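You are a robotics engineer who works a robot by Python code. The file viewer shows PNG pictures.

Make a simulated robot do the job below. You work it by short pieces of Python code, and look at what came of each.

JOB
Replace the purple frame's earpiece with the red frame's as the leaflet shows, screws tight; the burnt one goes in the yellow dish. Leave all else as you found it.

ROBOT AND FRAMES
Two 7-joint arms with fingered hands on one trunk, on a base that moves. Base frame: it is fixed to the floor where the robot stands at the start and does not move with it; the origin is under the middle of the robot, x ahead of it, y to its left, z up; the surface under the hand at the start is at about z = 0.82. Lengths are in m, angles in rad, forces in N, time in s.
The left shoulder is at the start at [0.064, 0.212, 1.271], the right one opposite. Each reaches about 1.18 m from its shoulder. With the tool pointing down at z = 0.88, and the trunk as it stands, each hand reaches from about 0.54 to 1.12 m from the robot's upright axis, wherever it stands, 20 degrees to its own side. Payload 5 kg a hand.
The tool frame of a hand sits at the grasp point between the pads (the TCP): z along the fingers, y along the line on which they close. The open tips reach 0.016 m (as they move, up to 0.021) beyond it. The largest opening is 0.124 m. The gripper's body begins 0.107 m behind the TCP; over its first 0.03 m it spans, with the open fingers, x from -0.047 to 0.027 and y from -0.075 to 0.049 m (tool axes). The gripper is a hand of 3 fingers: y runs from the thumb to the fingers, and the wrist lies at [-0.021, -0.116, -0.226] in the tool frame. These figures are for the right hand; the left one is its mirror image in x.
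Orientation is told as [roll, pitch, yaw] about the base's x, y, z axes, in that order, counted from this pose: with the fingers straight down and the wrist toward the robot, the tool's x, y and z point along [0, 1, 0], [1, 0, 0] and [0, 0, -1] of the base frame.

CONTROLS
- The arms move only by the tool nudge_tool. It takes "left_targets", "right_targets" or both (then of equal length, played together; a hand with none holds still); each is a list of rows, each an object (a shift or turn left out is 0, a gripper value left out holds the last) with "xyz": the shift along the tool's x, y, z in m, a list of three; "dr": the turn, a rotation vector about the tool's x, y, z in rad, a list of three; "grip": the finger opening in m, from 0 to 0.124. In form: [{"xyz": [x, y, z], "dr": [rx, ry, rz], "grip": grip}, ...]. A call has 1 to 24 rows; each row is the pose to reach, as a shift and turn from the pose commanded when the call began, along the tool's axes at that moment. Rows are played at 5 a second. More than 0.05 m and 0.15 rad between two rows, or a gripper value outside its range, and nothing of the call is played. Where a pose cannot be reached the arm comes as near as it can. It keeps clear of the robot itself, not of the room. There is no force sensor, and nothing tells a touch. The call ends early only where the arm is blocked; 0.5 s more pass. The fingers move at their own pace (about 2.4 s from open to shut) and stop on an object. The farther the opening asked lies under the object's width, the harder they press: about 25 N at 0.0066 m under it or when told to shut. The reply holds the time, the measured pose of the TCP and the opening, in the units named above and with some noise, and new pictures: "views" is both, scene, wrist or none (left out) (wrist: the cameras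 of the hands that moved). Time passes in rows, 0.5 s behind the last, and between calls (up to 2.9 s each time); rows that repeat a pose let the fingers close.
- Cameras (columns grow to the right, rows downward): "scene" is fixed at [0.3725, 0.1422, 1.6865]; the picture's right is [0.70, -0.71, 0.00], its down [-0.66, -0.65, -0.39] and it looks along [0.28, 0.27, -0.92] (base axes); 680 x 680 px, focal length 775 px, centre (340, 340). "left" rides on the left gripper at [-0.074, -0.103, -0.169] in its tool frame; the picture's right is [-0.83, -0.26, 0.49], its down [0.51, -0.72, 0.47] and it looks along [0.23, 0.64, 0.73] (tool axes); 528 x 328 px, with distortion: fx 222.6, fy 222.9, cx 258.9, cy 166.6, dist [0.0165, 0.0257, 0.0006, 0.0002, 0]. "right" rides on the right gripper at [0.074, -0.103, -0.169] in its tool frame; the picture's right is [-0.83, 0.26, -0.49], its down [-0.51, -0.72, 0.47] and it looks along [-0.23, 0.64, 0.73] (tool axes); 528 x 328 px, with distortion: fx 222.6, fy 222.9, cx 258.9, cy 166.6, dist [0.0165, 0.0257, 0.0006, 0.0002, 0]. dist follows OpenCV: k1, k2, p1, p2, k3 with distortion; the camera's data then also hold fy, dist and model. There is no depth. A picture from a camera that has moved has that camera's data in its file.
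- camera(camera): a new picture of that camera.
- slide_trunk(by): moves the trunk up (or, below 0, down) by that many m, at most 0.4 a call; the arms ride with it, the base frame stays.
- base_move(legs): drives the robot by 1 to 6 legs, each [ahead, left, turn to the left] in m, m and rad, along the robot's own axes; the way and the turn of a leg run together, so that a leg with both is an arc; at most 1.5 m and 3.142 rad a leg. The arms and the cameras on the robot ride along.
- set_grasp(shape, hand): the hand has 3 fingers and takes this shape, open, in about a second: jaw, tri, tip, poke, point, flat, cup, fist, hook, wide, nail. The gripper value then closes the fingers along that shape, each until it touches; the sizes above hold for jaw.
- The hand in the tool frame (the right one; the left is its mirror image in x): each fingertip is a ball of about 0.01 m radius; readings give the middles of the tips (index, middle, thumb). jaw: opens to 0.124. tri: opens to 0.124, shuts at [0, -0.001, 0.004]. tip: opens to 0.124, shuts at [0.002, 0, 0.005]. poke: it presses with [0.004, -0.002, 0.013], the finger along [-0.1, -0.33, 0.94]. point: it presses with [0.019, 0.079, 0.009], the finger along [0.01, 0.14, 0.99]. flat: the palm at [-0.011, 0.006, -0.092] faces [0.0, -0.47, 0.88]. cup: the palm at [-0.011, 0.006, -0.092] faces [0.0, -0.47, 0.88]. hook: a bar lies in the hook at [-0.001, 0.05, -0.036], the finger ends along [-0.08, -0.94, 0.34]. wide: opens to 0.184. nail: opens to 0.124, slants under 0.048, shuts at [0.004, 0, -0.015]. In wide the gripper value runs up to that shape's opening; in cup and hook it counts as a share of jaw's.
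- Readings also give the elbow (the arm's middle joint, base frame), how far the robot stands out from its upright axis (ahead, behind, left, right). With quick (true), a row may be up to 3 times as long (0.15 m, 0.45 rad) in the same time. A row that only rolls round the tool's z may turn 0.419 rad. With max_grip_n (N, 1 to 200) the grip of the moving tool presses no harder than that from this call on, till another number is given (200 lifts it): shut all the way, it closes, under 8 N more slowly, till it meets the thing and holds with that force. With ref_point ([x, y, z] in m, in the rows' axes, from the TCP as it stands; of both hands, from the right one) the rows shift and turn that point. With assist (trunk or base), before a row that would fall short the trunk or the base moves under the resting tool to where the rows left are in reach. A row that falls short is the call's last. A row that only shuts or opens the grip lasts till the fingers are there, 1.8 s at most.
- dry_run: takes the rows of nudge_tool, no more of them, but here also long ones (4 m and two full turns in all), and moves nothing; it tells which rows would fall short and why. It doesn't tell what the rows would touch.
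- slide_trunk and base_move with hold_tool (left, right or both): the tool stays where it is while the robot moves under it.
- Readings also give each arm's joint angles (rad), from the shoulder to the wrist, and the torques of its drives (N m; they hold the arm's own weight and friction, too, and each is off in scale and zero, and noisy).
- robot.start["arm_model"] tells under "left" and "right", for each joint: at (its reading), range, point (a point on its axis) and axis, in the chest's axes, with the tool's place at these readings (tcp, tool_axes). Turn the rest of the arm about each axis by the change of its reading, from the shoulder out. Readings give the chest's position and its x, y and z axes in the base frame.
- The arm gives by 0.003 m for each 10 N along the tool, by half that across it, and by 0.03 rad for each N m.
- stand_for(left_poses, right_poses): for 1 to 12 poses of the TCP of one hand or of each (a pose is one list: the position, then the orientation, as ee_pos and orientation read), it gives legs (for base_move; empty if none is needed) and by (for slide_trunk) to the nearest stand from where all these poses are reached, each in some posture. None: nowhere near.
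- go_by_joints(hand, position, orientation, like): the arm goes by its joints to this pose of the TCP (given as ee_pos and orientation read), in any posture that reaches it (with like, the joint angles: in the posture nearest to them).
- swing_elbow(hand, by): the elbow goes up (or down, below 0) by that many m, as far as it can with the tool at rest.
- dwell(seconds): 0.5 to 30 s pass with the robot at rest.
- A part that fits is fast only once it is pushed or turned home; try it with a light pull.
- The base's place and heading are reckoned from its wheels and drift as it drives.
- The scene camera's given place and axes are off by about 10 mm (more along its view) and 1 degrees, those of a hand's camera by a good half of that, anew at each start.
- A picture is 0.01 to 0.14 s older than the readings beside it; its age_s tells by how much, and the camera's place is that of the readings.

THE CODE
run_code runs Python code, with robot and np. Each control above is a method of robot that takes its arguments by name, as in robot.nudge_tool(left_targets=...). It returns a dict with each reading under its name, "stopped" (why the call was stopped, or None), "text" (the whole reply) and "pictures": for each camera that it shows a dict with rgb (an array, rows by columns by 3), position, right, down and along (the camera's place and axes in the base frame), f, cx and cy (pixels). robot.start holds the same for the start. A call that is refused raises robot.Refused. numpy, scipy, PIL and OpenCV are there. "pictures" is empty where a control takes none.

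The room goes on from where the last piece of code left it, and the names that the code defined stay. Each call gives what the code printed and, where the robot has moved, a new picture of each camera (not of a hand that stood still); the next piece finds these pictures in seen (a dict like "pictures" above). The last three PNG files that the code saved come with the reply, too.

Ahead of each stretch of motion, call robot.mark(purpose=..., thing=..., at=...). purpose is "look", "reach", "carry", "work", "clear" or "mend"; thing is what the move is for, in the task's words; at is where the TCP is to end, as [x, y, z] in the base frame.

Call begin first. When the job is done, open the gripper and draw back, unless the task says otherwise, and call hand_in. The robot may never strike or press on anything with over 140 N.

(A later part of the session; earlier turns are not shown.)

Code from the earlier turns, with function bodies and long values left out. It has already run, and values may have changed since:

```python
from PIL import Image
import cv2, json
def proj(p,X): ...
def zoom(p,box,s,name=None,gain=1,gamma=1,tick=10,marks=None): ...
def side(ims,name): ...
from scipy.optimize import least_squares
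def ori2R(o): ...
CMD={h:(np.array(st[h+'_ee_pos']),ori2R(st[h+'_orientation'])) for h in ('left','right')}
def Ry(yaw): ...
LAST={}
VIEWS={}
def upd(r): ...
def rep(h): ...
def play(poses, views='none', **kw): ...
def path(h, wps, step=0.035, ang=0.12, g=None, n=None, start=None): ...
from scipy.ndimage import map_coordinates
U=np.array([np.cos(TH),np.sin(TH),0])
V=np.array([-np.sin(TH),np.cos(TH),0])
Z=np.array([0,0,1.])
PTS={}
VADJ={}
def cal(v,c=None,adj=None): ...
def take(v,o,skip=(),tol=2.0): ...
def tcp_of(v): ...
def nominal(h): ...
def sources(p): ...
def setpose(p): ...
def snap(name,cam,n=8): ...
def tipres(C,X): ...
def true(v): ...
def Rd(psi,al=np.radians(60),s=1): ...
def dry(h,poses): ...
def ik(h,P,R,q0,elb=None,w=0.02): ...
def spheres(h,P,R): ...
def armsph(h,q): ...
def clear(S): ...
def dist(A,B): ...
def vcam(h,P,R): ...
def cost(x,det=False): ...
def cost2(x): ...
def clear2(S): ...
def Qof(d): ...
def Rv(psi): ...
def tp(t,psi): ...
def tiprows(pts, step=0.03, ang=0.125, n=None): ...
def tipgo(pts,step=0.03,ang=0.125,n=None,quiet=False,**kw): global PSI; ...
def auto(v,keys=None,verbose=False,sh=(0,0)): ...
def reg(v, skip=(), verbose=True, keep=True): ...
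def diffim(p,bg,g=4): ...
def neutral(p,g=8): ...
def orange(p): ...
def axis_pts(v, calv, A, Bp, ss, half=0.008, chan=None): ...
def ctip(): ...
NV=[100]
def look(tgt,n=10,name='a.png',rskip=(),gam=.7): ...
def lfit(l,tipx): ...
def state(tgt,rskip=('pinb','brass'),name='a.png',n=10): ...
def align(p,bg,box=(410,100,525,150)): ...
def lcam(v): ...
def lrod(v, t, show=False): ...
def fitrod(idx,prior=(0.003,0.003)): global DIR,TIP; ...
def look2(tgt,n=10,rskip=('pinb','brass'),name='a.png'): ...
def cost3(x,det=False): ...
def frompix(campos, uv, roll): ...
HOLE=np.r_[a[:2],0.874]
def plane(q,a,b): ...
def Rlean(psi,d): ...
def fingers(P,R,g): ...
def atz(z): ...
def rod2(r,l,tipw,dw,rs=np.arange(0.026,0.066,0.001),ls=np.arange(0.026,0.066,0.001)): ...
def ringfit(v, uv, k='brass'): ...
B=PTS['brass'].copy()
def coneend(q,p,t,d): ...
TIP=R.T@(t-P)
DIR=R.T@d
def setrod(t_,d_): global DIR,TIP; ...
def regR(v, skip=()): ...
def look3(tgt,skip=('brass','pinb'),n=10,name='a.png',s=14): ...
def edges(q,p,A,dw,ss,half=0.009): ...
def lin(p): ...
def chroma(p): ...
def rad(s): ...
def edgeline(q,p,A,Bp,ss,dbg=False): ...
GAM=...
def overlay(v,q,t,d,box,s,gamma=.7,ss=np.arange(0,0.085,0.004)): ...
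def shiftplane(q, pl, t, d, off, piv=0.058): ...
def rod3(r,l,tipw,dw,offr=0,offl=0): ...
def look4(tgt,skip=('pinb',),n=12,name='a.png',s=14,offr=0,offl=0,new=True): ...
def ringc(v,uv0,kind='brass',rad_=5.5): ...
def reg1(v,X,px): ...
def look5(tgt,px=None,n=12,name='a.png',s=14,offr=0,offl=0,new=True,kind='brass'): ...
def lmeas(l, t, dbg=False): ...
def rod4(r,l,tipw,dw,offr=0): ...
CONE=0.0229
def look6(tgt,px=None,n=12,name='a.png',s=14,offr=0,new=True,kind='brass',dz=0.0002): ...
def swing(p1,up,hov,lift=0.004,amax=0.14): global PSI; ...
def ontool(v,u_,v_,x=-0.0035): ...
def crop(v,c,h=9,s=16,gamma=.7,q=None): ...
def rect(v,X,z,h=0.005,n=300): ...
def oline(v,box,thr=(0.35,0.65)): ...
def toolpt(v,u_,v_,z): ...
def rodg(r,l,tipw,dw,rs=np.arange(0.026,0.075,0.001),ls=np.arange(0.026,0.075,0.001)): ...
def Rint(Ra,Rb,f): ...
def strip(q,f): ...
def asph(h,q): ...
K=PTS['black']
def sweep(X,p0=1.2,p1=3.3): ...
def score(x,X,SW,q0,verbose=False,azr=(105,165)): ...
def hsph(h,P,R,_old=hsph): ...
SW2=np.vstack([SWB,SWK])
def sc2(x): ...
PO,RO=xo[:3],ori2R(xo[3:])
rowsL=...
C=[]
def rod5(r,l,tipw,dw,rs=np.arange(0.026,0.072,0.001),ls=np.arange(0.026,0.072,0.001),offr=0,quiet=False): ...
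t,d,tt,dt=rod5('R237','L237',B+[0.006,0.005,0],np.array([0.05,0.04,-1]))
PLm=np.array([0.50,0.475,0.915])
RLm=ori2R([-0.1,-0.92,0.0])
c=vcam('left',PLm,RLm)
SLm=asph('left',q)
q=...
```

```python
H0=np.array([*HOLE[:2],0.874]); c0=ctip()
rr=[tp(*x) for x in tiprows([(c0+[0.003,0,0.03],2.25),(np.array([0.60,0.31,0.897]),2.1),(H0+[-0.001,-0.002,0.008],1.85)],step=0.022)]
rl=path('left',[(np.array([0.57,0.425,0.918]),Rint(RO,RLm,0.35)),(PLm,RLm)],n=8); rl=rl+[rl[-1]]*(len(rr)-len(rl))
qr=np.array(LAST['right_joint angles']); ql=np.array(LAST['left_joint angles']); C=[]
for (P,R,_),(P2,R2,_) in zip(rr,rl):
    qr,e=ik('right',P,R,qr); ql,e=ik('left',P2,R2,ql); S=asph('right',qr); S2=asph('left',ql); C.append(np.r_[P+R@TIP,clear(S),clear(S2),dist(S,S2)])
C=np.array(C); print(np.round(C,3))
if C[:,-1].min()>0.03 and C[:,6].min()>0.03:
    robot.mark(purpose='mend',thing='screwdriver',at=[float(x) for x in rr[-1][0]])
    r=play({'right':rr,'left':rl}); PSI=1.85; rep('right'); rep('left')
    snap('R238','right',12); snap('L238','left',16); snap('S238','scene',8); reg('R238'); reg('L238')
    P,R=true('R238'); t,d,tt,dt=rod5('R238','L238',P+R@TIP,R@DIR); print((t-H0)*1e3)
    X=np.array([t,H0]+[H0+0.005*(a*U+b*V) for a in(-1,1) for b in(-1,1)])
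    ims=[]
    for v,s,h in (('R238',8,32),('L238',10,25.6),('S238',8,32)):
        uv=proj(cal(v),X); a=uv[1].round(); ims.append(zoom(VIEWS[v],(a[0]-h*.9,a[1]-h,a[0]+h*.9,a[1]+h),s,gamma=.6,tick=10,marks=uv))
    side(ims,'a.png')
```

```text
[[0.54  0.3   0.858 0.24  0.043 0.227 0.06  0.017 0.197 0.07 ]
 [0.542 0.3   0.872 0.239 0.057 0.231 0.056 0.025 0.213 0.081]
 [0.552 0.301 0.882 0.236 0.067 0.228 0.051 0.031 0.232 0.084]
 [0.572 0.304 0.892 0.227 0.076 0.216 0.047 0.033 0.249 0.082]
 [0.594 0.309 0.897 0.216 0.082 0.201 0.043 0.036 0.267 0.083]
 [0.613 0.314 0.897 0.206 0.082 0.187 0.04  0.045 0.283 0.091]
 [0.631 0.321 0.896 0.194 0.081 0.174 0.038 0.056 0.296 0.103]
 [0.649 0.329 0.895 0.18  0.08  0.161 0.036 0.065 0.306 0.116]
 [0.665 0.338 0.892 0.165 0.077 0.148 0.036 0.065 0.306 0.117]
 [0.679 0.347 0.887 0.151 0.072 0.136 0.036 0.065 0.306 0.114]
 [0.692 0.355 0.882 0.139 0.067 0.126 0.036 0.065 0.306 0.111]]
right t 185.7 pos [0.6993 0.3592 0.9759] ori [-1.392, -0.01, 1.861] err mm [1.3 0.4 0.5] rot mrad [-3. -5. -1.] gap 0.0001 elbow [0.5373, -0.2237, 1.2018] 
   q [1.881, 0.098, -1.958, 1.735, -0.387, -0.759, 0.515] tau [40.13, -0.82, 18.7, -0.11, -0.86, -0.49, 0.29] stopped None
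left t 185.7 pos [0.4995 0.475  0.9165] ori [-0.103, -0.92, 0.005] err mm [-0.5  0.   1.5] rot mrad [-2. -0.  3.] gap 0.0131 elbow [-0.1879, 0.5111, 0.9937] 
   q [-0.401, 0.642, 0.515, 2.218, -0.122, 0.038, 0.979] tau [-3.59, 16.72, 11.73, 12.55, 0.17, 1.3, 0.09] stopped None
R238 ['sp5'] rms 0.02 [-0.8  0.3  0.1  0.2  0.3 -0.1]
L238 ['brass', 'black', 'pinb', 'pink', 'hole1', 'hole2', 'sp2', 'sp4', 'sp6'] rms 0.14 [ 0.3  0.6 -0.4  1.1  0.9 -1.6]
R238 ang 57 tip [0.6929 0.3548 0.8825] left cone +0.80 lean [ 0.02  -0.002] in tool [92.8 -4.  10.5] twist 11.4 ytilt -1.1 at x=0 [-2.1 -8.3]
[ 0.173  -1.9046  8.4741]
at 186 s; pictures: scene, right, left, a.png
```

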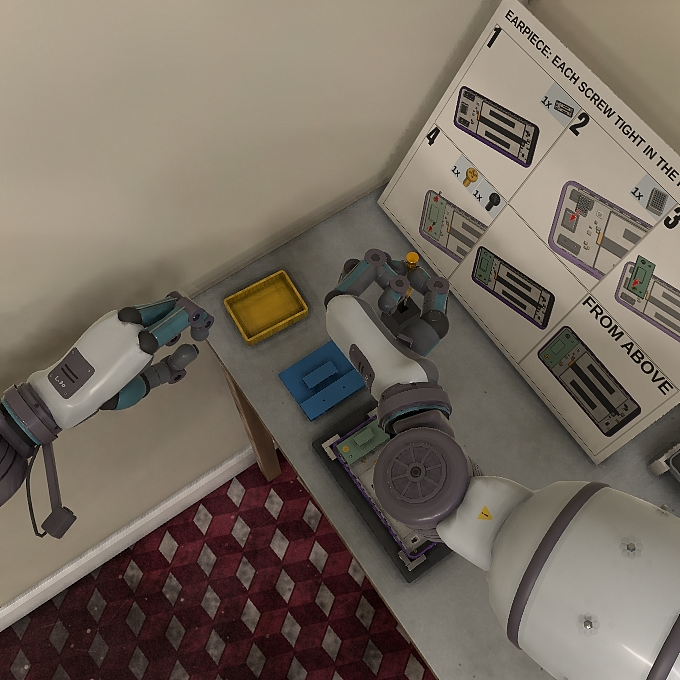

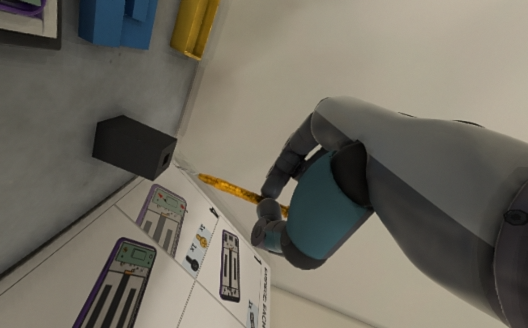

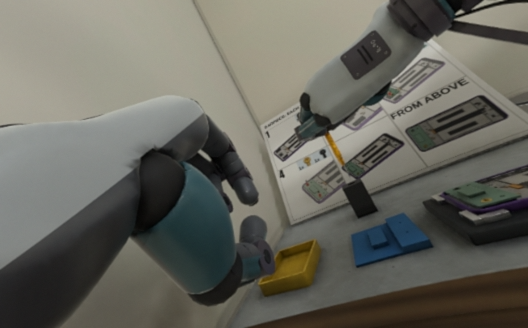

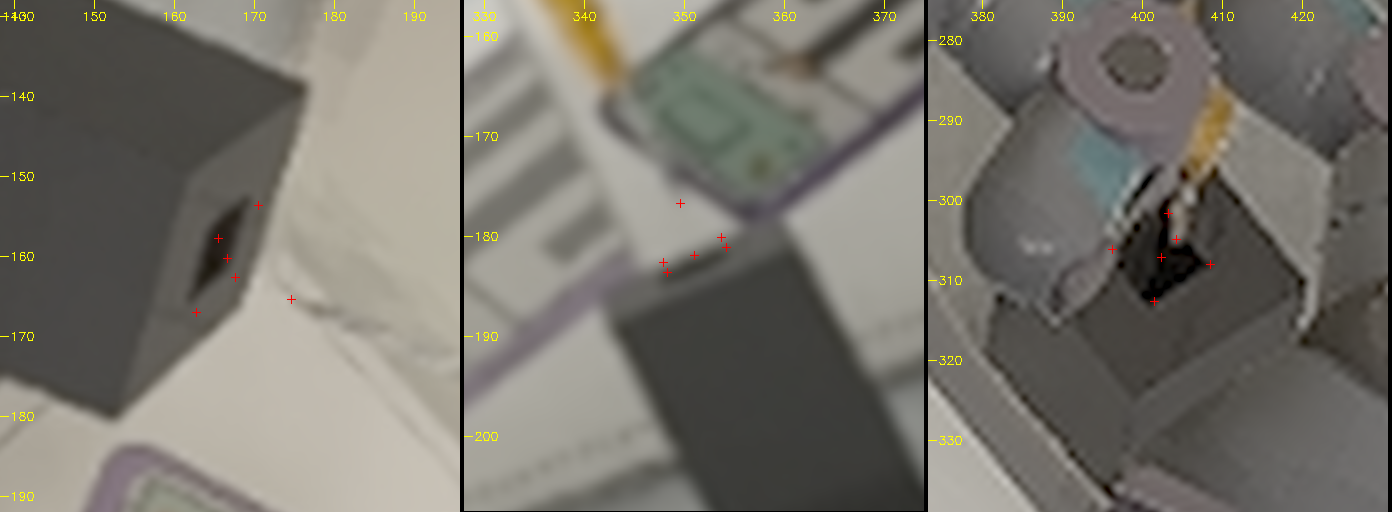

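```python
def boxedges(c,W,z1,z0=0.8205,yaw=-0.175):
    u=np.array([np.cos(yaw),np.sin(yaw),0]); v=np.cross(Z,u); C=[np.r_[c[:2],0]+W/2*(a*u+b*v) for a,b in((1,1),(-1,1),(-1,-1),(1,-1))]
    return [x+[0,0,z1] for x in C],[x+[0,0,z0] for x in C]
def silh(q,c,W,z1,yaw=-0.175):
    T_,B_=boxedges(c,W,z1,yaw=yaw); X=np.array(T_+B_); uv=proj(q,X); from scipy.spatial import ConvexHull; h=ConvexHull(uv).vertices
    return [(X[h[i]],X[h[(i+1)%len(h)]]) for i in range(len(h))]
def edgepts(v,q,E,n=14,half=3.0,zmin=0.83):
    f=(np.clip(VIEWS[v]['fl'].mean(2),0,255)/255)**GAM; out=[]; x=np.linspace(-half,half,31)
    for k,(A,Bq) in enumerate(E):
        for s in np.linspace(0.15,0.85,n):
            X=A+(Bq-A)*s
            if X[2]<zmin: continue
            p=proj(q,X); e=proj(q,X+(Bq-A)*0.01)-p; e/=np.linalg.norm(e); m=np.array([e[1],-e[0]]); pts=p+np.outer(x,m); val=map_coordinates(f,[pts[:,1],pts[:,0]],order=1,mode='nearest')
            a,b=val[:4].mean(),val[-4:].mean()
            if b<a*2.2 or val[:4].std()>0.02 or a>0.09: continue
            out.append((k,s,p+m*(-half-0.1+0.2*np.clip((b-val)/(b-a),0,1).sum()),m))
    return out
def fitstand(vs,x0):
    x=np.array(x0)
    for it in range(3):
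        D={v:(silh(cal(v),x[:2],x[2],x[3],x[4]),) for v in vs}; D={v:(E[0],edgepts(v,cal(v),E[0])) for v,E in D.items()}
        def f(y):
            r=[]
            for v,(E,pts) in D.items():
                E2=silh(cal(v),y[:2],y[2],y[3],y[4]); r+=[(proj(cal(v),E2[k][0]+(E2[k][1]-E2[k][0])*s)-p)@m for k,s,p,m in pts]
            return np.array(r)
        s=least_squares(f,x,loss='soft_l1',f_scale=0.3,x_scale=[1e-3]*4+[0.03]); x=s.x
    print(np.round(x,4),'rms',np.sqrt((s.fun**2).mean()).round(2),{v:len(D[v][1]) for v in D}); return x
ST=fitstand(['S222','R223','R224','R228','L238','L226'],[*HOLE[:2],0.029,0.8728,-0.175])
def regstand(v,verbose=True):
    for it in range(3):
        E=silh(cal(v),ST[:2],*ST[2:]); pts=edgepts(v,cal(v),E,zmin=0.84); X=np.array([E[k][0]+(E[k][1]-E[k][0])*s for k,s,p,m in pts]); Pp=np.array([p[2] for p in pts]); M=np.array([p[3] for p in pts])
        s=least_squares(lambda a:np.r_[((proj(cal(VIEWS[v],None,a),X)-Pp)*M).sum(1)/0.3,a/np.array([7e-4]*3+[1e-3]*3)],VADJ.get(v,np.zeros(6)),x_scale=1e-3,loss='soft_l1'); VADJ[v]=s.x
    if verbose: print(v,len(pts),'rms %.2f'%(np.sqrt((s.fun[:-6]**2).mean())*0.3),np.round(s.x*1e3,1))
VADJ['R238']=np.zeros(6); regstand('R238'); regstand('L238')
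H0=np.array([ST[0],ST[1],ST[3]])
def lookstand(new=True,s0=0.026):
    if new:
        NV[0]+=1
        for c in('right','left','scene'): snap(c[0].upper()+'%d'%(NV[0]+100),c,12)
    r,l,sc=[c+'%d'%(NV[0]+100) for c in 'RLS']; VADJ[r]=np.zeros(6); VADJ[l]=VADJ['L238'].copy(); regstand(r); regstand(l)
    P,R=true(r); ss=np.arange(s0,0.072,0.001); t,d,tt,dt=rod5(r,l,P+R@TIP,R@DIR,ss,ss); sh=t-0.031*d
    print('tip-hole',np.round((t-H0)*1e3,2),'shoulder-hole',np.round((sh-H0)*1e3,2),'cmd',np.round((ctip()-H0)*1e3,2))
    X=np.array([t,sh,t-0.05*d,H0]+[H0+0.005*(a*U+b*V) for a in(-1,1) for b in(-1,1)]+boxedges(ST[:2],ST[2],ST[3],yaw=ST[4])[0]); ims=[]
    for v,s,h in ((r,8,32),(l,10,25.6),(sc,8,32)):
        uv=proj(cal(v),X); a=(uv[3]*0.6+uv[1]*0.4).round(); ims.append(zoom(VIEWS[v],(a[0]-h*.9,a[1]-h,a[0]+h*.9,a[1]+h),s,gamma=.6,tick=10,marks=uv))
    side(ims,'a.png'); return t,d,tt,dt
NV[0]=138; t,d,tt,dt=lookstand(False)
```

```text
[ 0.6925  0.3576  0.0318  0.8723 -0.1872] rms 0.29 {'S222': 54, 'R223': 53, 'R224': 54, 'R228': 53, 'L238': 62, 'L226': 56}
R238 46 rms 0.19 [-0.5  0.8 -0.2  0.2  0.1 -0. ]
L238 55 rms 0.23 [-0.2  0.5 -0.4 -0.   0.3  0.3]
R238 46 rms 0.19 [-0.5  0.8 -0.2  0.2  0.1 -0. ]
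L238 55 rms 0.23 [-0.2  0.5 -0.4 -0.   0.3  0.3]
R238 ang 57 tip [0.6929 0.3549 0.8822] left cone +1.30 lean [ 0.02  -0.003] in tool [92.9 -4.2 10.2] twist 11.4 ytilt -1.2 at x=0 [-2.3 -8.5]
tip-hole [ 0.42 -2.64  9.86] shoulder-hole [-0.19 -2.53 40.85] cmd [-0.8  -2.88  9.66]
at 186 s; pictures: a.png
```

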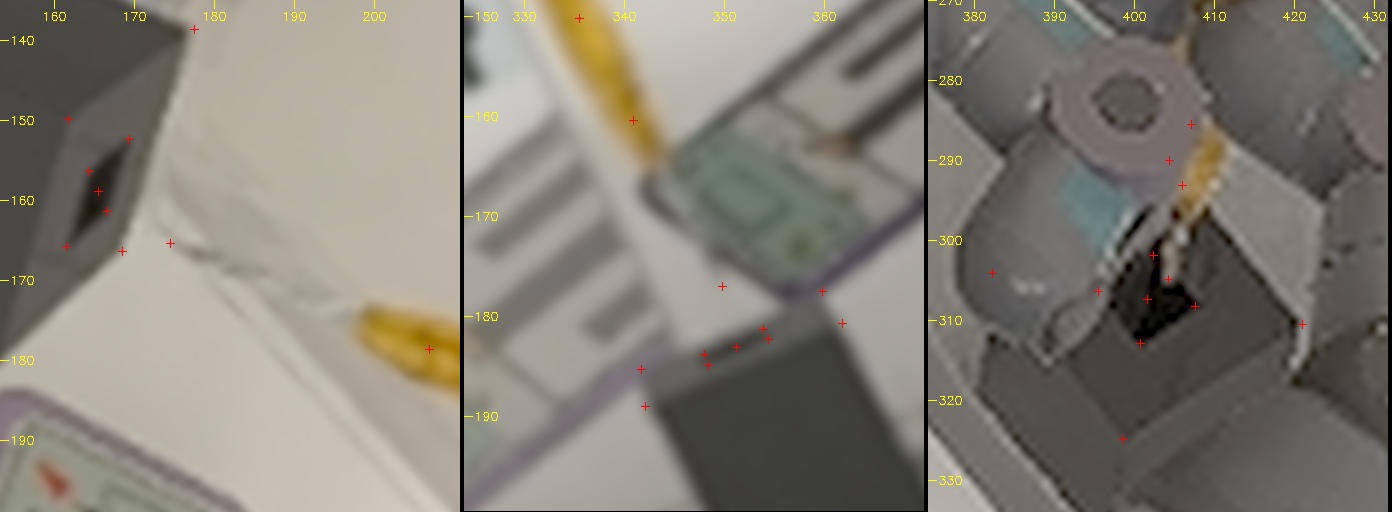

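```python
setrod(tt,dt); goal=ctip()+(H0+[0,0,-0.024]-t)+[-0.0004,-0.0003,0]; mid=goal+[0,0,0.026]
robot.mark(purpose='mend',thing='screwdriver',at=[float(x) for x in tp(goal,PSI)[0]])
r=tipgo([(mid,PSI),(goal,PSI)],step=0.009); print(LAST['right_fingertips'])
t,d,tt,dt=lookstand(s0=0.030)
```

```text
right t 187.1 pos [0.6988 0.362  0.9401] ori [-1.372, -0.023, 1.869] err mm [ 0.1  0.9 -1.4] rot mrad [3. 1. 3.] gap 0.0001 elbow [0.5353, -0.2214, 1.1707] 
   q [1.82, 0.091, -1.963, 1.684, -0.452, -0.73, 0.548] tau [41.65, -2.43, 19.57, 1.85, -0.66, -0.63, 0.32] stopped None
[[0.0062, 0.0082, -0.014], [-0.0133, -0.0031, -0.072], [0.0039, -0.0132, -0.0161]]
R239 43 rms 0.35 [ 0.5 -1.1  1.1 -0.2 -0.   0. ]
L239 57 rms 0.38 [-0.3 -0.3  0.5 -0.3  0.   0. ]
R239 ang 57 tip [0.6929 0.3581 0.8501] left cone +1.30 lean [0.003 0.001] in tool [91.2 -3.8 10.8] twist 11.5 ytilt -1.3 at x=0 [-1.7 -7.7]
tip-hole [  0.44   0.53 -22.26] shoulder-hole [0.33 0.49 8.74] cmd [ -1.1   -1.14 -24.  ]
at 187 s; pictures: scene, right, a.png
```

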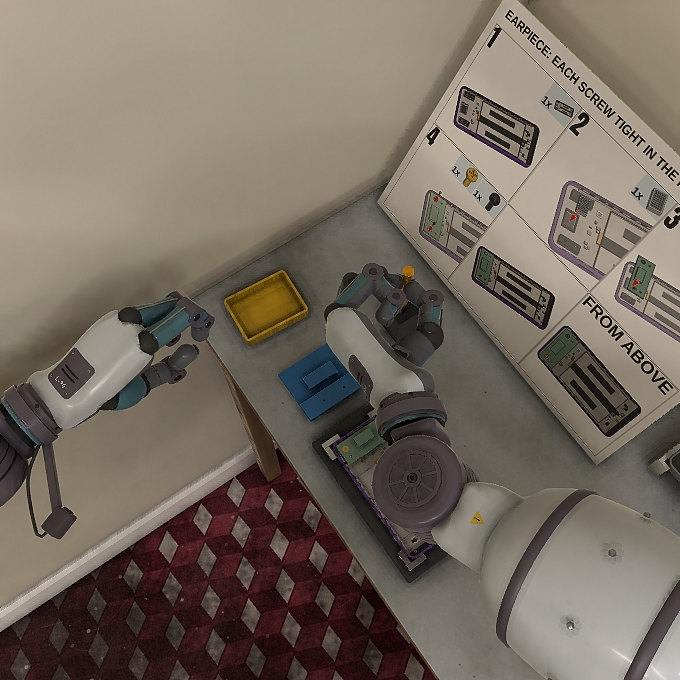

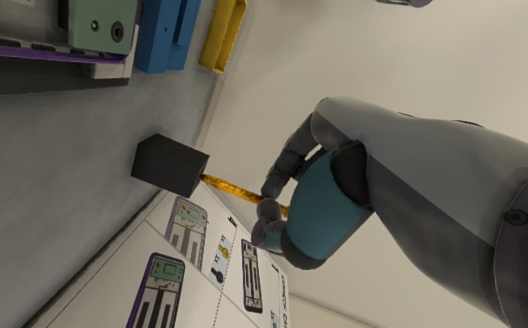

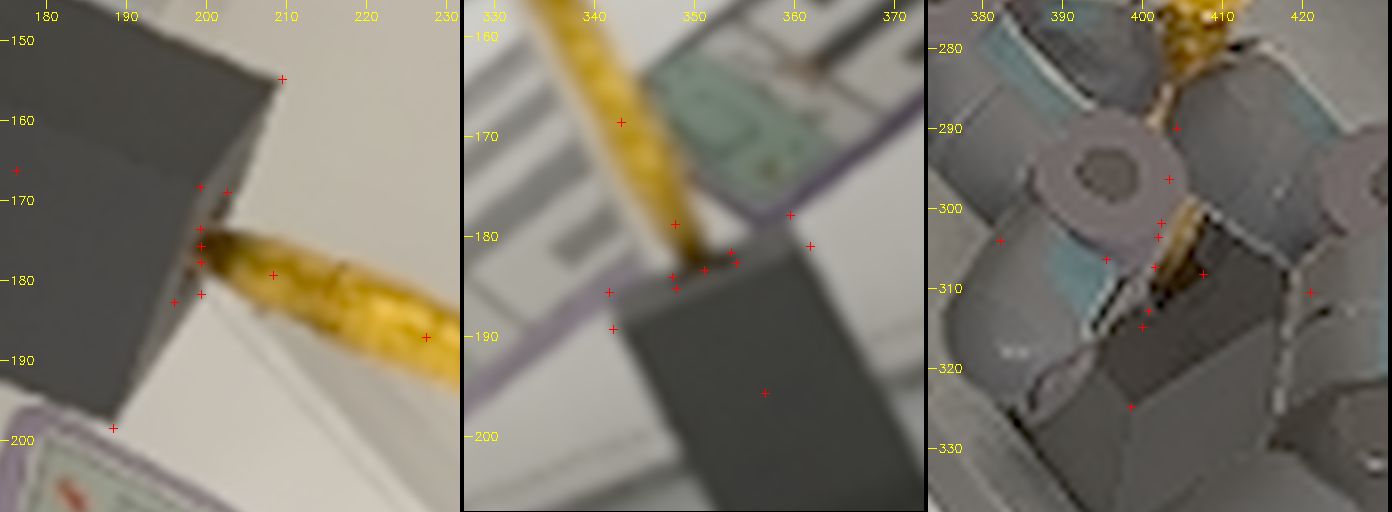

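```python
goal=ctip()+np.array([-0.3,-0.45,-10])*1e-3
r=play({'right':[tp(ctip()+np.array([-0.3,-0.45,z])*1e-3,PSI) for z in(-2,-5,-8,-10)]}); rep('right')
t,d,tt,dt=lookstand(s0=0.040)
Image.fromarray(np.vstack([zoom(VIEWS[v],(190,160,300,222),6,gamma=.7,tick=10) for v in ('R239','R240')])).save('b.png')
```

```text
right t 188.1 pos [0.6992 0.3625 0.9336] ori [-1.374, -0.023, 1.869] err mm [0.8 1.9 2.1] rot mrad [ 3. -1.  2.] gap 0.0002 elbow [0.5324, -0.2203, 1.1652] 
   q [1.805, 0.091, -1.963, 1.677, -0.468, -0.728, 0.548] tau [38.41, -1.53, 17.05, 1.87, -0.28, -0.23, 0.51] stopped None
R240 42 rms 0.13 [-0.3 -0.3  0.5 -0.1  0.   0. ]
L240 59 rms 0.42 [-0.4 -0.3  0.2 -0.2  0.1  0. ]
R240 ang 57 tip [0.6897 0.3562 0.8497] left cone -0.80 lean [-0.038 -0.012] in tool [85.1 -4.6  7. ] twist 8.9 ytilt -1.3 at x=0 [-2.7 -6.3]
tip-hole [ -2.83  -1.38 -22.68] shoulder-hole [-1.66 -1.    8.29] cmd [ -1.4   -1.59 -34.  ]
at 188 s; pictures: scene, right, a.png, b.png
```

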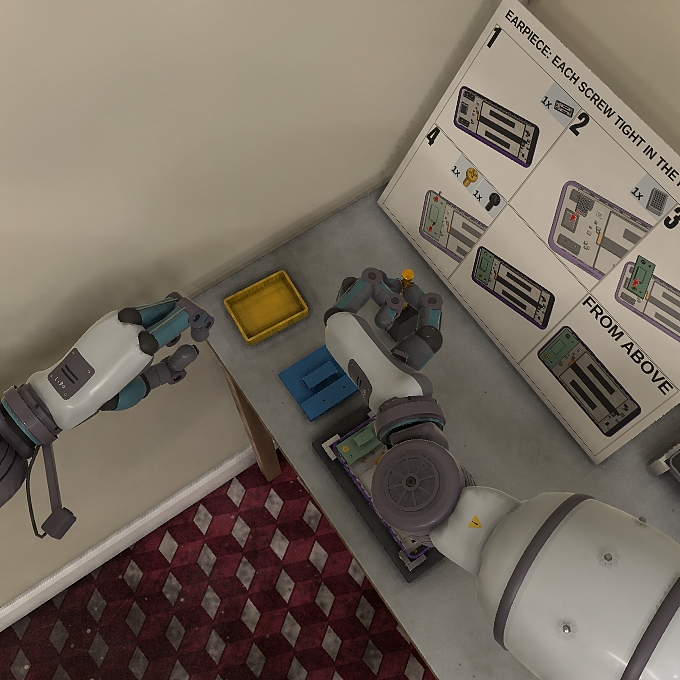

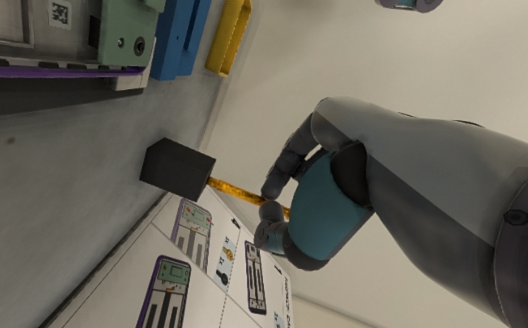

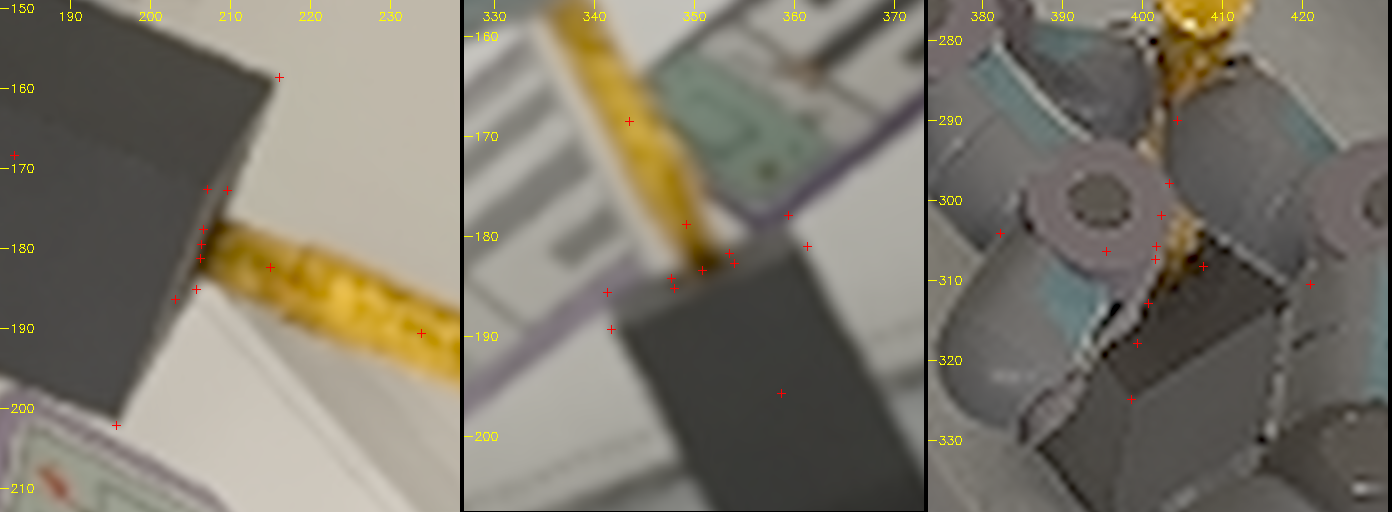

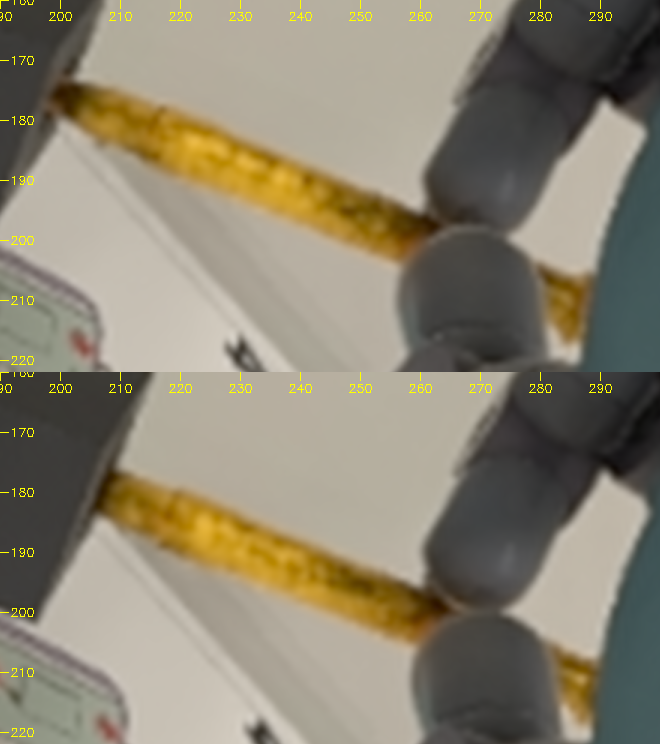

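```python
def upright(v,X,w=0.02,z0=-0.012,z1=0.05,res=1e-4,gamma=.6,q=None,lines=(-0.005,0,0.005)):
    q=cal(v) if q is None else q; n=np.cross(Z,X-q['position']); n/=-np.linalg.norm(n); xs=np.arange(-w,w,res); zs=np.arange(z1,z0,-res)
    uv=proj(q,X+xs[None,:,None]*n+zs[:,None,None]*Z).astype(np.float32); im=cv2.remap(VIEWS[v]['fl'].astype(np.float32),uv[...,0],uv[...,1],cv2.INTER_LANCZOS4)
    im=np.ascontiguousarray((np.clip(im/255,0,1)**gamma*255).astype(np.uint8))
    for x in lines:
        c=int(round((x+w)/res)); im[::6,c]=(255,0,0); im[1::6,c]=(255,0,0)
    r0=int(round(z1/res)); im[r0,::4]=(0,255,255); cv2.putText(im,'%s right=(%.2f,%.2f)'%(v,n[0],n[1]),(3,12),0,.45,(255,0,0),1); return im
side([upright(v,H0,w=0.0175,z0=-0.008,z1=0.05) for v in ('R239','R240','L239','L240')],'a.png')
def topv(v,X,h=0.018,res=1e-4,gamma=.55):
    q=cal(v); g=np.arange(-h,h,res); uv=proj(q,X-g[None,:,None]*V-g[:,None,None]*U).astype(np.float32); im=cv2.remap(VIEWS[v]['fl'].astype(np.float32),uv[...,0],uv[...,1],cv2.INTER_LANCZOS4)
    im=np.ascontiguousarray((np.clip(im/160,0,1)**gamma*255).astype(np.uint8)); c=int(h/res); k=int(0.005/res); cv2.rectangle(im,(c-k,c-k),(c+k,c+k),(255,0,0),1); k=int(0.015/res); cv2.rectangle(im,(c-k,c-k),(c+k,c+k),(255,0,0),1); return im
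side([topv(v,H0) for v in ('S222','R223','R224','R226')],'b.png')
```

```text
at 188 s; pictures: a.png, b.png
```

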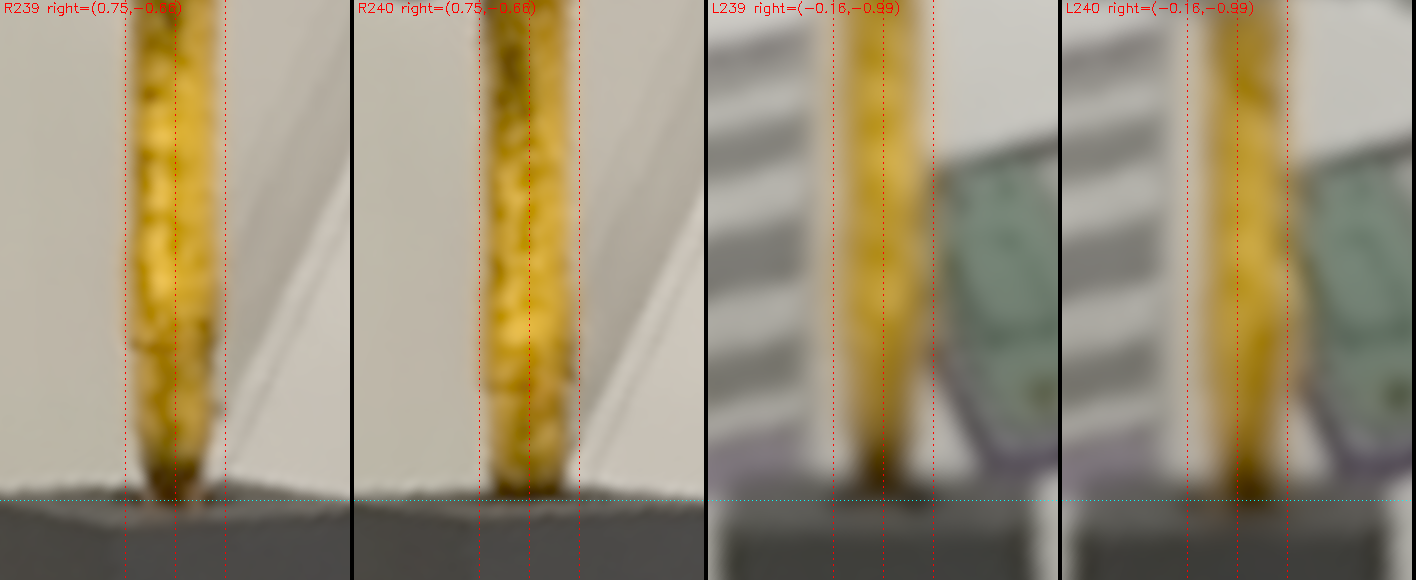

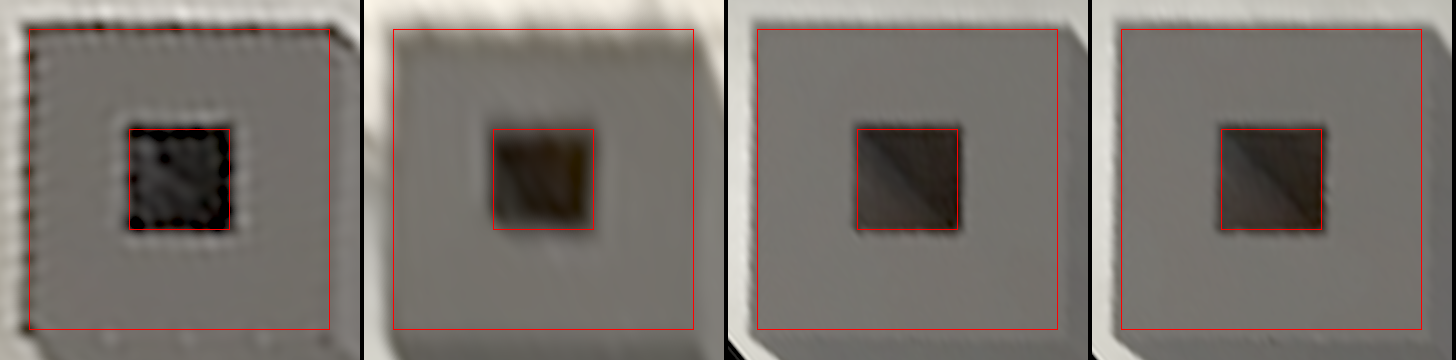

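```python
c0=ctip(); r=play({'right':[tp(c0+np.array(x)*1e-3,PSI) for x in([0,0,4.0],[0.5,0.7,6.0])]}); rep('right')
def lookst2(z1=0.05):
    NV[0]+=1; r,l=['%s%d'%(c,NV[0]+100) for c in 'RL']; snap(r,'right',12); snap(l,'left',16); VADJ[r]=np.zeros(6); VADJ[l]=VADJ['L238'].copy(); regstand(r); regstand(l)
    pr,pl=['%s%d'%(c,NV[0]+99) for c in 'RL']
    side([upright(v,H0,w=0.0175,z0=-0.008,z1=z1) for v in (pr,r,pl,l)],'a.png'); return r,l
r_,l_=lookst2()
```

```text
right t 189.0 pos [0.6981 0.3627 0.9385] ori [-1.372, -0.023, 1.869] err mm [-0.8  1.4  1. ] rot mrad [3. 1. 3.] gap 0.0004 elbow [0.5308, -0.225, 1.1689] 
   q [1.81, 0.093, -1.96, 1.682, -0.456, -0.728, 0.541] tau [42.06, -1.57, 18.07, 2.24, -0.92, -0.56, 0.1] stopped None
R241 42 rms 0.15 [ 0.3  0.1  0.  -0.1 -0.1 -0. ]
L241 58 rms 0.44 [-0.3  0.2 -0.2 -0.1  0.3  0.2]
at 189 s; pictures: scene, right, a.png
```

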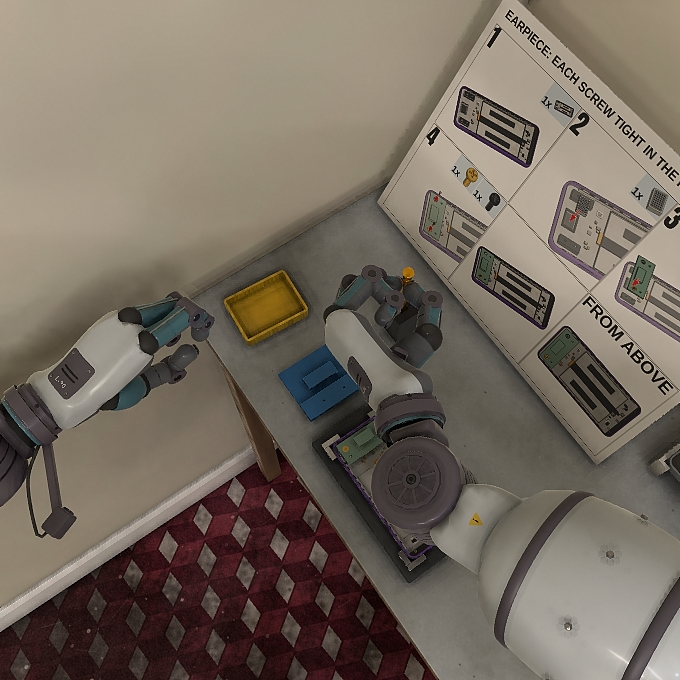

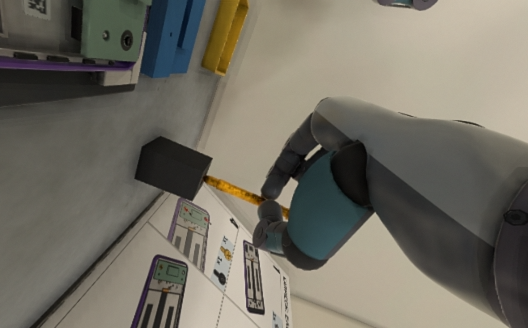

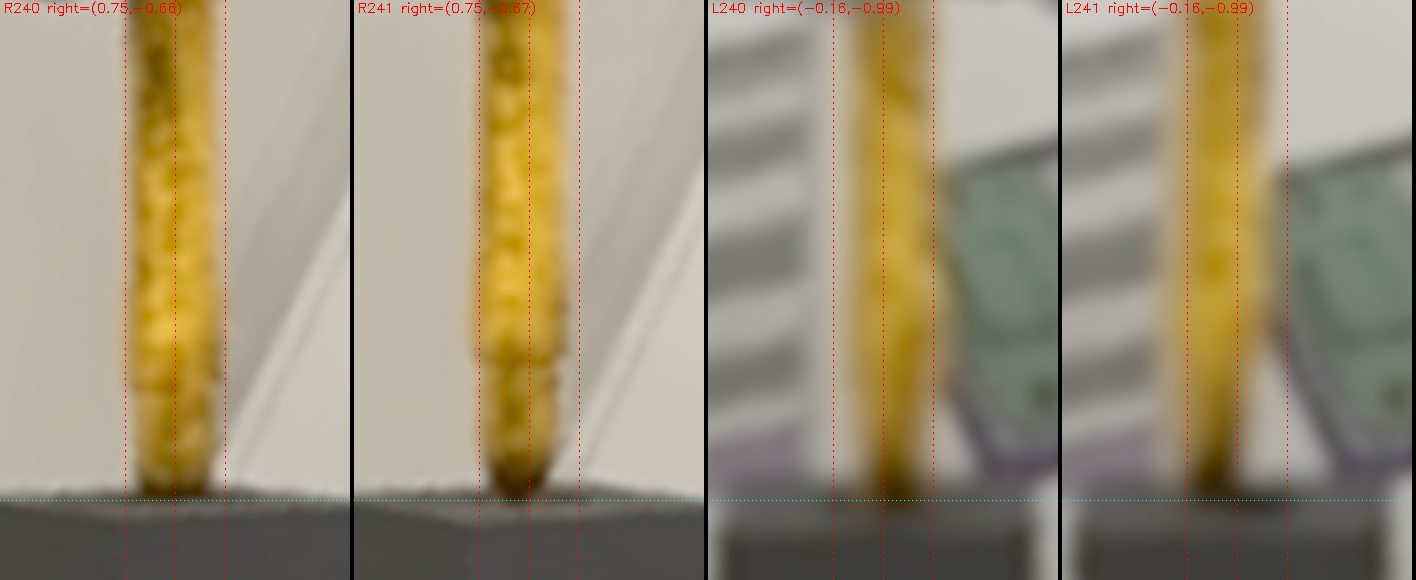

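```python
c0=ctip(); r=play({'right':[tp(c0+np.array([-0.5,-2.1,-0.5])*1e-3,PSI)]}); rep('right')
r_,l_=lookst2()
```

```text
right t 189.5 pos [0.6983 0.3599 0.9362] ori [-1.372, -0.023, 1.869] err mm [-0.1  0.7 -0.8] rot mrad [3. 1. 3.] gap 0.0004 elbow [0.5336, -0.2262, 1.1692] 
   q [1.808, 0.096, -1.96, 1.686, -0.461, -0.728, 0.541] tau [40.79, -2.37, 20.51, 2.6, -0.94, -0.41, 0.44] stopped None
R242 42 rms 0.21 [-0.1 -0.2  1.3 -0.   0.   0. ]
L242 59 rms 0.50 [-0.3 -0.1  0.3 -0.2  0.1  0.1]
at 190 s; pictures: scene, a.png
```

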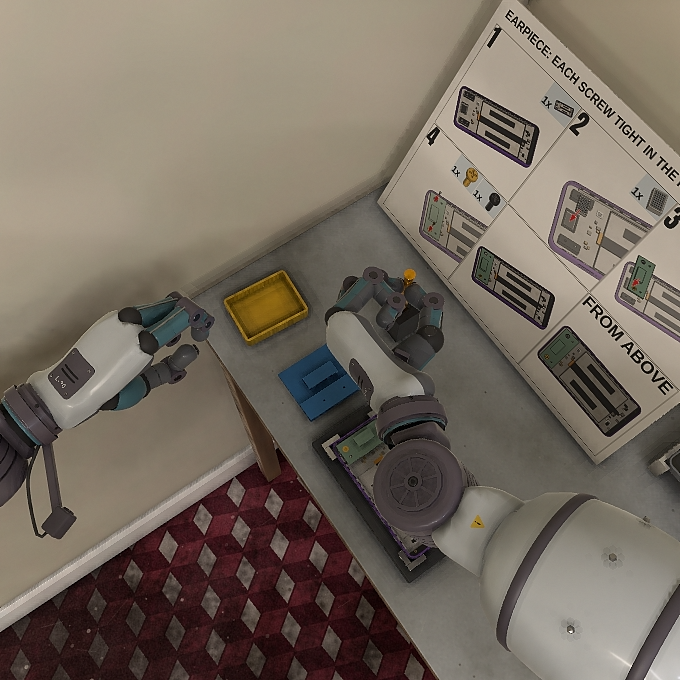

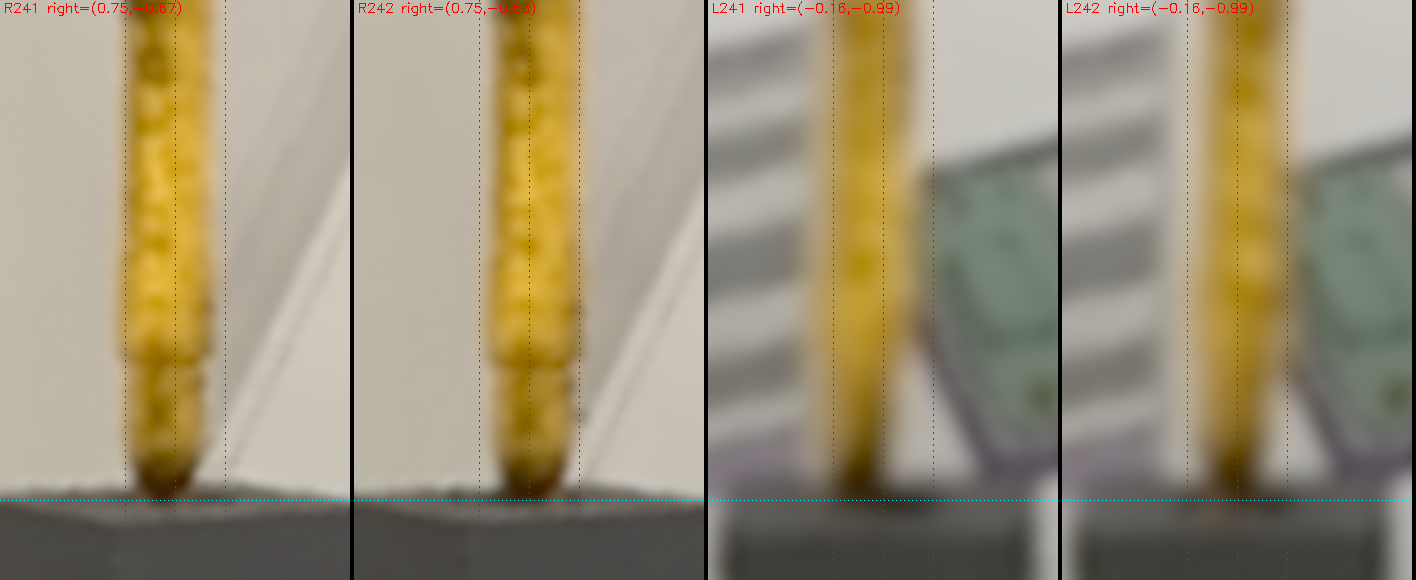

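```python
c0=ctip(); r=play({'right':[tp(c0+np.array([-0.1,0,z])*1e-3,PSI) for z in(-1.5,-3,-4.5)]}); rep('right')
r_,l_=lookst2()
```

```text
right t 190.4 pos [0.6978 0.3612 0.9333] ori [-1.374, -0.023, 1.869] err mm [-0.5  2.   0.8] rot mrad [ 3. -1.  2.] gap 0.0004 elbow [0.5333, -0.2255, 1.1656] 
   q [1.799, 0.096, -1.96, 1.681, -0.469, -0.726, 0.543] tau [41.19, -2.01, 19.74, 1.85, -0.97, -0.64, 0.24] stopped None
R243 43 rms 0.32 [ 0.7 -1.3  0.3 -0.1 -0.   0. ]
L243 58 rms 0.38 [-0.3  0.3 -0.3 -0.1  0.3  0.3]
at 190 s; pictures: scene, right, a.png
```

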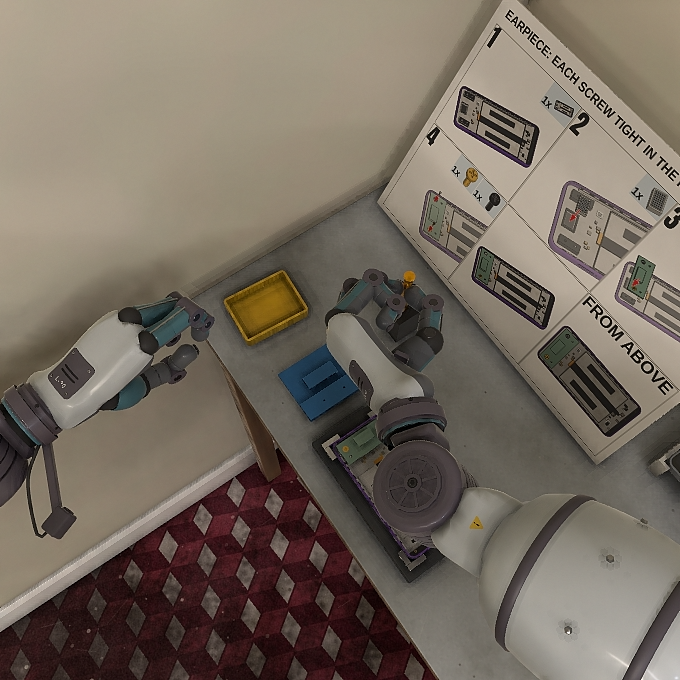

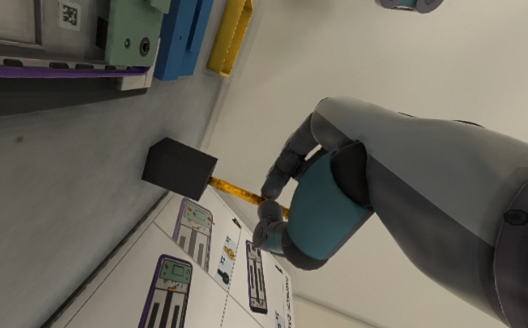

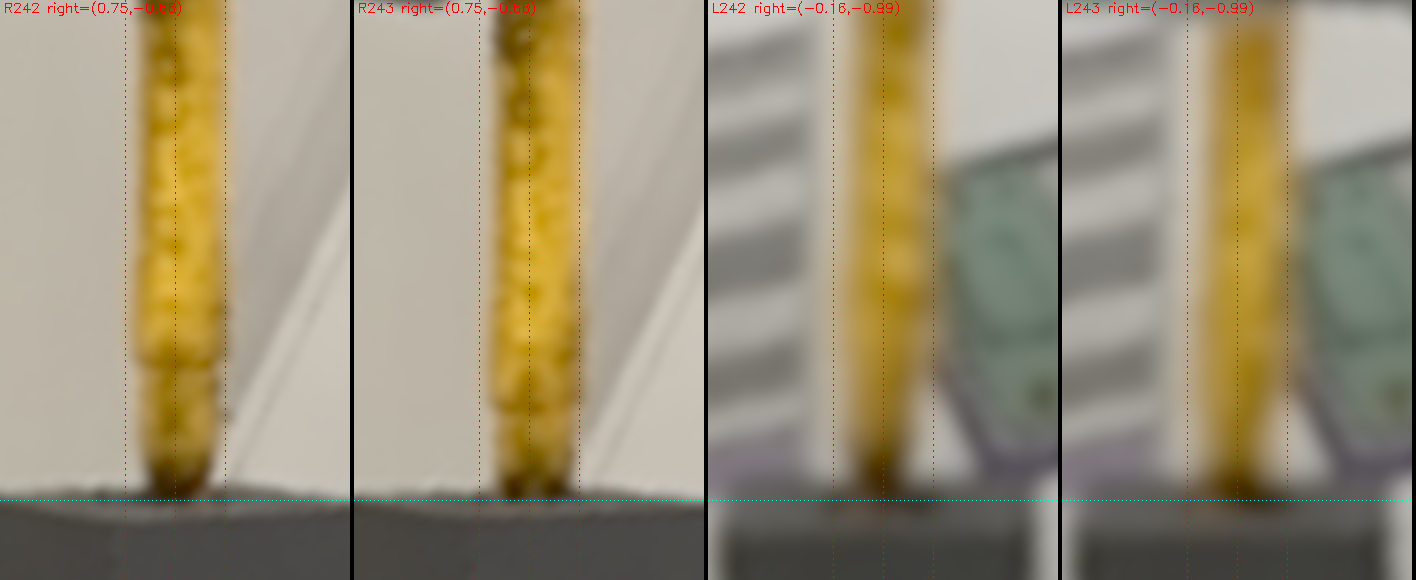

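```python
c0=ctip(); r=play({'right':[tp(c0+np.array([-0.1,0.3,z])*1e-3,PSI) for z in(-4,-9,-14,-17)]}); rep('right')
Pc,Rc=CMD['right']; r=play({'right':[(Pc,Rc,0.03)]}); rep('right')
r_,l_=lookst2(z1=0.07); snap('S244','scene',8)
TIPn=np.array([0.089,-0.001,0.004+0.089*np.tan(np.radians(3.5))]); DIRn=np.array([np.cos(np.radians(3.5)),0,np.sin(np.radians(3.5))])
SL=asph('left',np.array(LAST['left_joint angles'])); q=np.array(LAST['right_joint angles']); SEAT=np.array([ST[0]+0.0001,ST[1]-0.0002,0.824])
def pose_for(tip,psi,T_,D_): R=Ry(psi)@Qof(D_); return np.array(tip)-R@T_,R
tw=np.radians(11); Dm=np.array([np.cos(tw),0,np.sin(tw)]); Tm=np.array([0,-0.001,0.004])+0.091*Dm
wps=[pose_for(SEAT,1.5,Tm,Dm),pose_for(SEAT,1.15,Tm,Dm),pose_for(SEAT,0.95,TIPn,DIRn)]
rows=path('right',wps,0.02,0.11,0.03)
for P,R,g in rows:
    q,e=ik('right',P,R,q); S=asph('right',q); print(np.round(P,4),'cam',np.round(P+R@[0.076,-0.107,-0.174],3),np.round(clear2(S),3),'left %.3f'%dist(S,SL),np.round(q,2))
```

```text
right t 191.6 pos [0.697  0.3593 0.9185] ori [-1.373, -0.024, 1.871] err mm [-1.2 -0.2  3. ] rot mrad [4. 1. 5.] gap 0.0006 elbow [0.5257, -0.2208, 1.152] 
   q [1.784, 0.089, -1.972, 1.662, -0.501, -0.726, 0.564] tau [37.08, -3.15, 16.49, 1.45, -0.15, -0.1, 0.51] stopped None
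right t 193.2 pos [0.6983 0.3608 0.9157] ori [-1.374, -0.022, 1.869] err mm [0.1 1.3 0.2] rot mrad [ 2. -1.  2.] gap 0.0297 elbow [0.527, -0.2234, 1.1529] 
   q [1.78, 0.089, -1.974, 1.66, -0.504, -0.726, 0.565] tau [39.92, -1.59, 19.36, 2.26, -0.88, -0.62, 0.39] stopped None
R244 46 rms 0.36 [ 0.6 -1.3  0.4  0.2  0.   0. ]
L244 58 rms 0.25 [-0.1  0.1  0.3 -0.1 -0.   0.1]
[0.6958 0.3592 0.9155] cam [0.54  0.213 0.874] [0.135 0.035 0.105 0.02 ] left 0.104 [ 1.78  0.07 -1.98  1.66 -0.44 -0.81  0.53]
[0.6931 0.3589 0.9156] cam [0.527 0.224 0.874] [0.132 0.035 0.111 0.02 ] left 0.098 [ 1.77  0.04 -1.98  1.67 -0.39 -0.91  0.49]
[0.6905 0.3587 0.9157] cam [0.513 0.239 0.874] [0.127 0.035 0.117 0.021] left 0.092 [ 1.76  0.   -1.97  1.66 -0.33 -1.02  0.45]
[0.6889 0.3586 0.9158] cam [0.501 0.257 0.874] [0.122 0.035 0.121 0.021] left 0.087 [ 1.74 -0.04 -1.95  1.64 -0.29 -1.13  0.42]
[0.6888 0.3587 0.9158] cam [0.491 0.277 0.874] [0.116 0.035 0.122 0.021] left 0.083 [ 1.71 -0.08 -1.93  1.61 -0.25 -1.24  0.4 ]
[0.689  0.3591 0.9158] cam [0.484 0.299 0.874] [0.111 0.035 0.121 0.021] left 0.075 [ 1.69 -0.13 -1.91  1.56 -0.23 -1.34  0.38]
[0.6892 0.3596 0.9158] cam [0.479 0.321 0.874] [0.106 0.037 0.119 0.021] left 0.067 [ 1.66 -0.17 -1.89  1.51 -0.2  -1.43  0.37]
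[0.6895 0.3599 0.9158] cam [0.476 0.341 0.874] [0.102 0.038 0.116 0.021] left 0.045 [ 1.64 -0.21 -1.88  1.45 -0.19 -1.51  0.36]
[0.6896 0.3602 0.9152] cam [0.477 0.356 0.868] [0.095 0.033 0.113 0.02 ] left 0.027 [ 1.62 -0.26 -1.88  1.39 -0.19 -1.57  0.36]
[0.6898 0.3604 0.9143] cam [0.48  0.369 0.858] [0.09  0.023 0.109 0.019] left 0.014 [ 1.61 -0.3  -1.9   1.32 -0.21 -1.63  0.35]
[0.6899 0.3605 0.9134] cam [0.483 0.377 0.848] [0.086 0.014 0.107 0.017] left 0.001 [ 1.6  -0.34 -1.92  1.26 -0.23 -1.67  0.34]
at 193 s; pictures: scene, right, a.png
```

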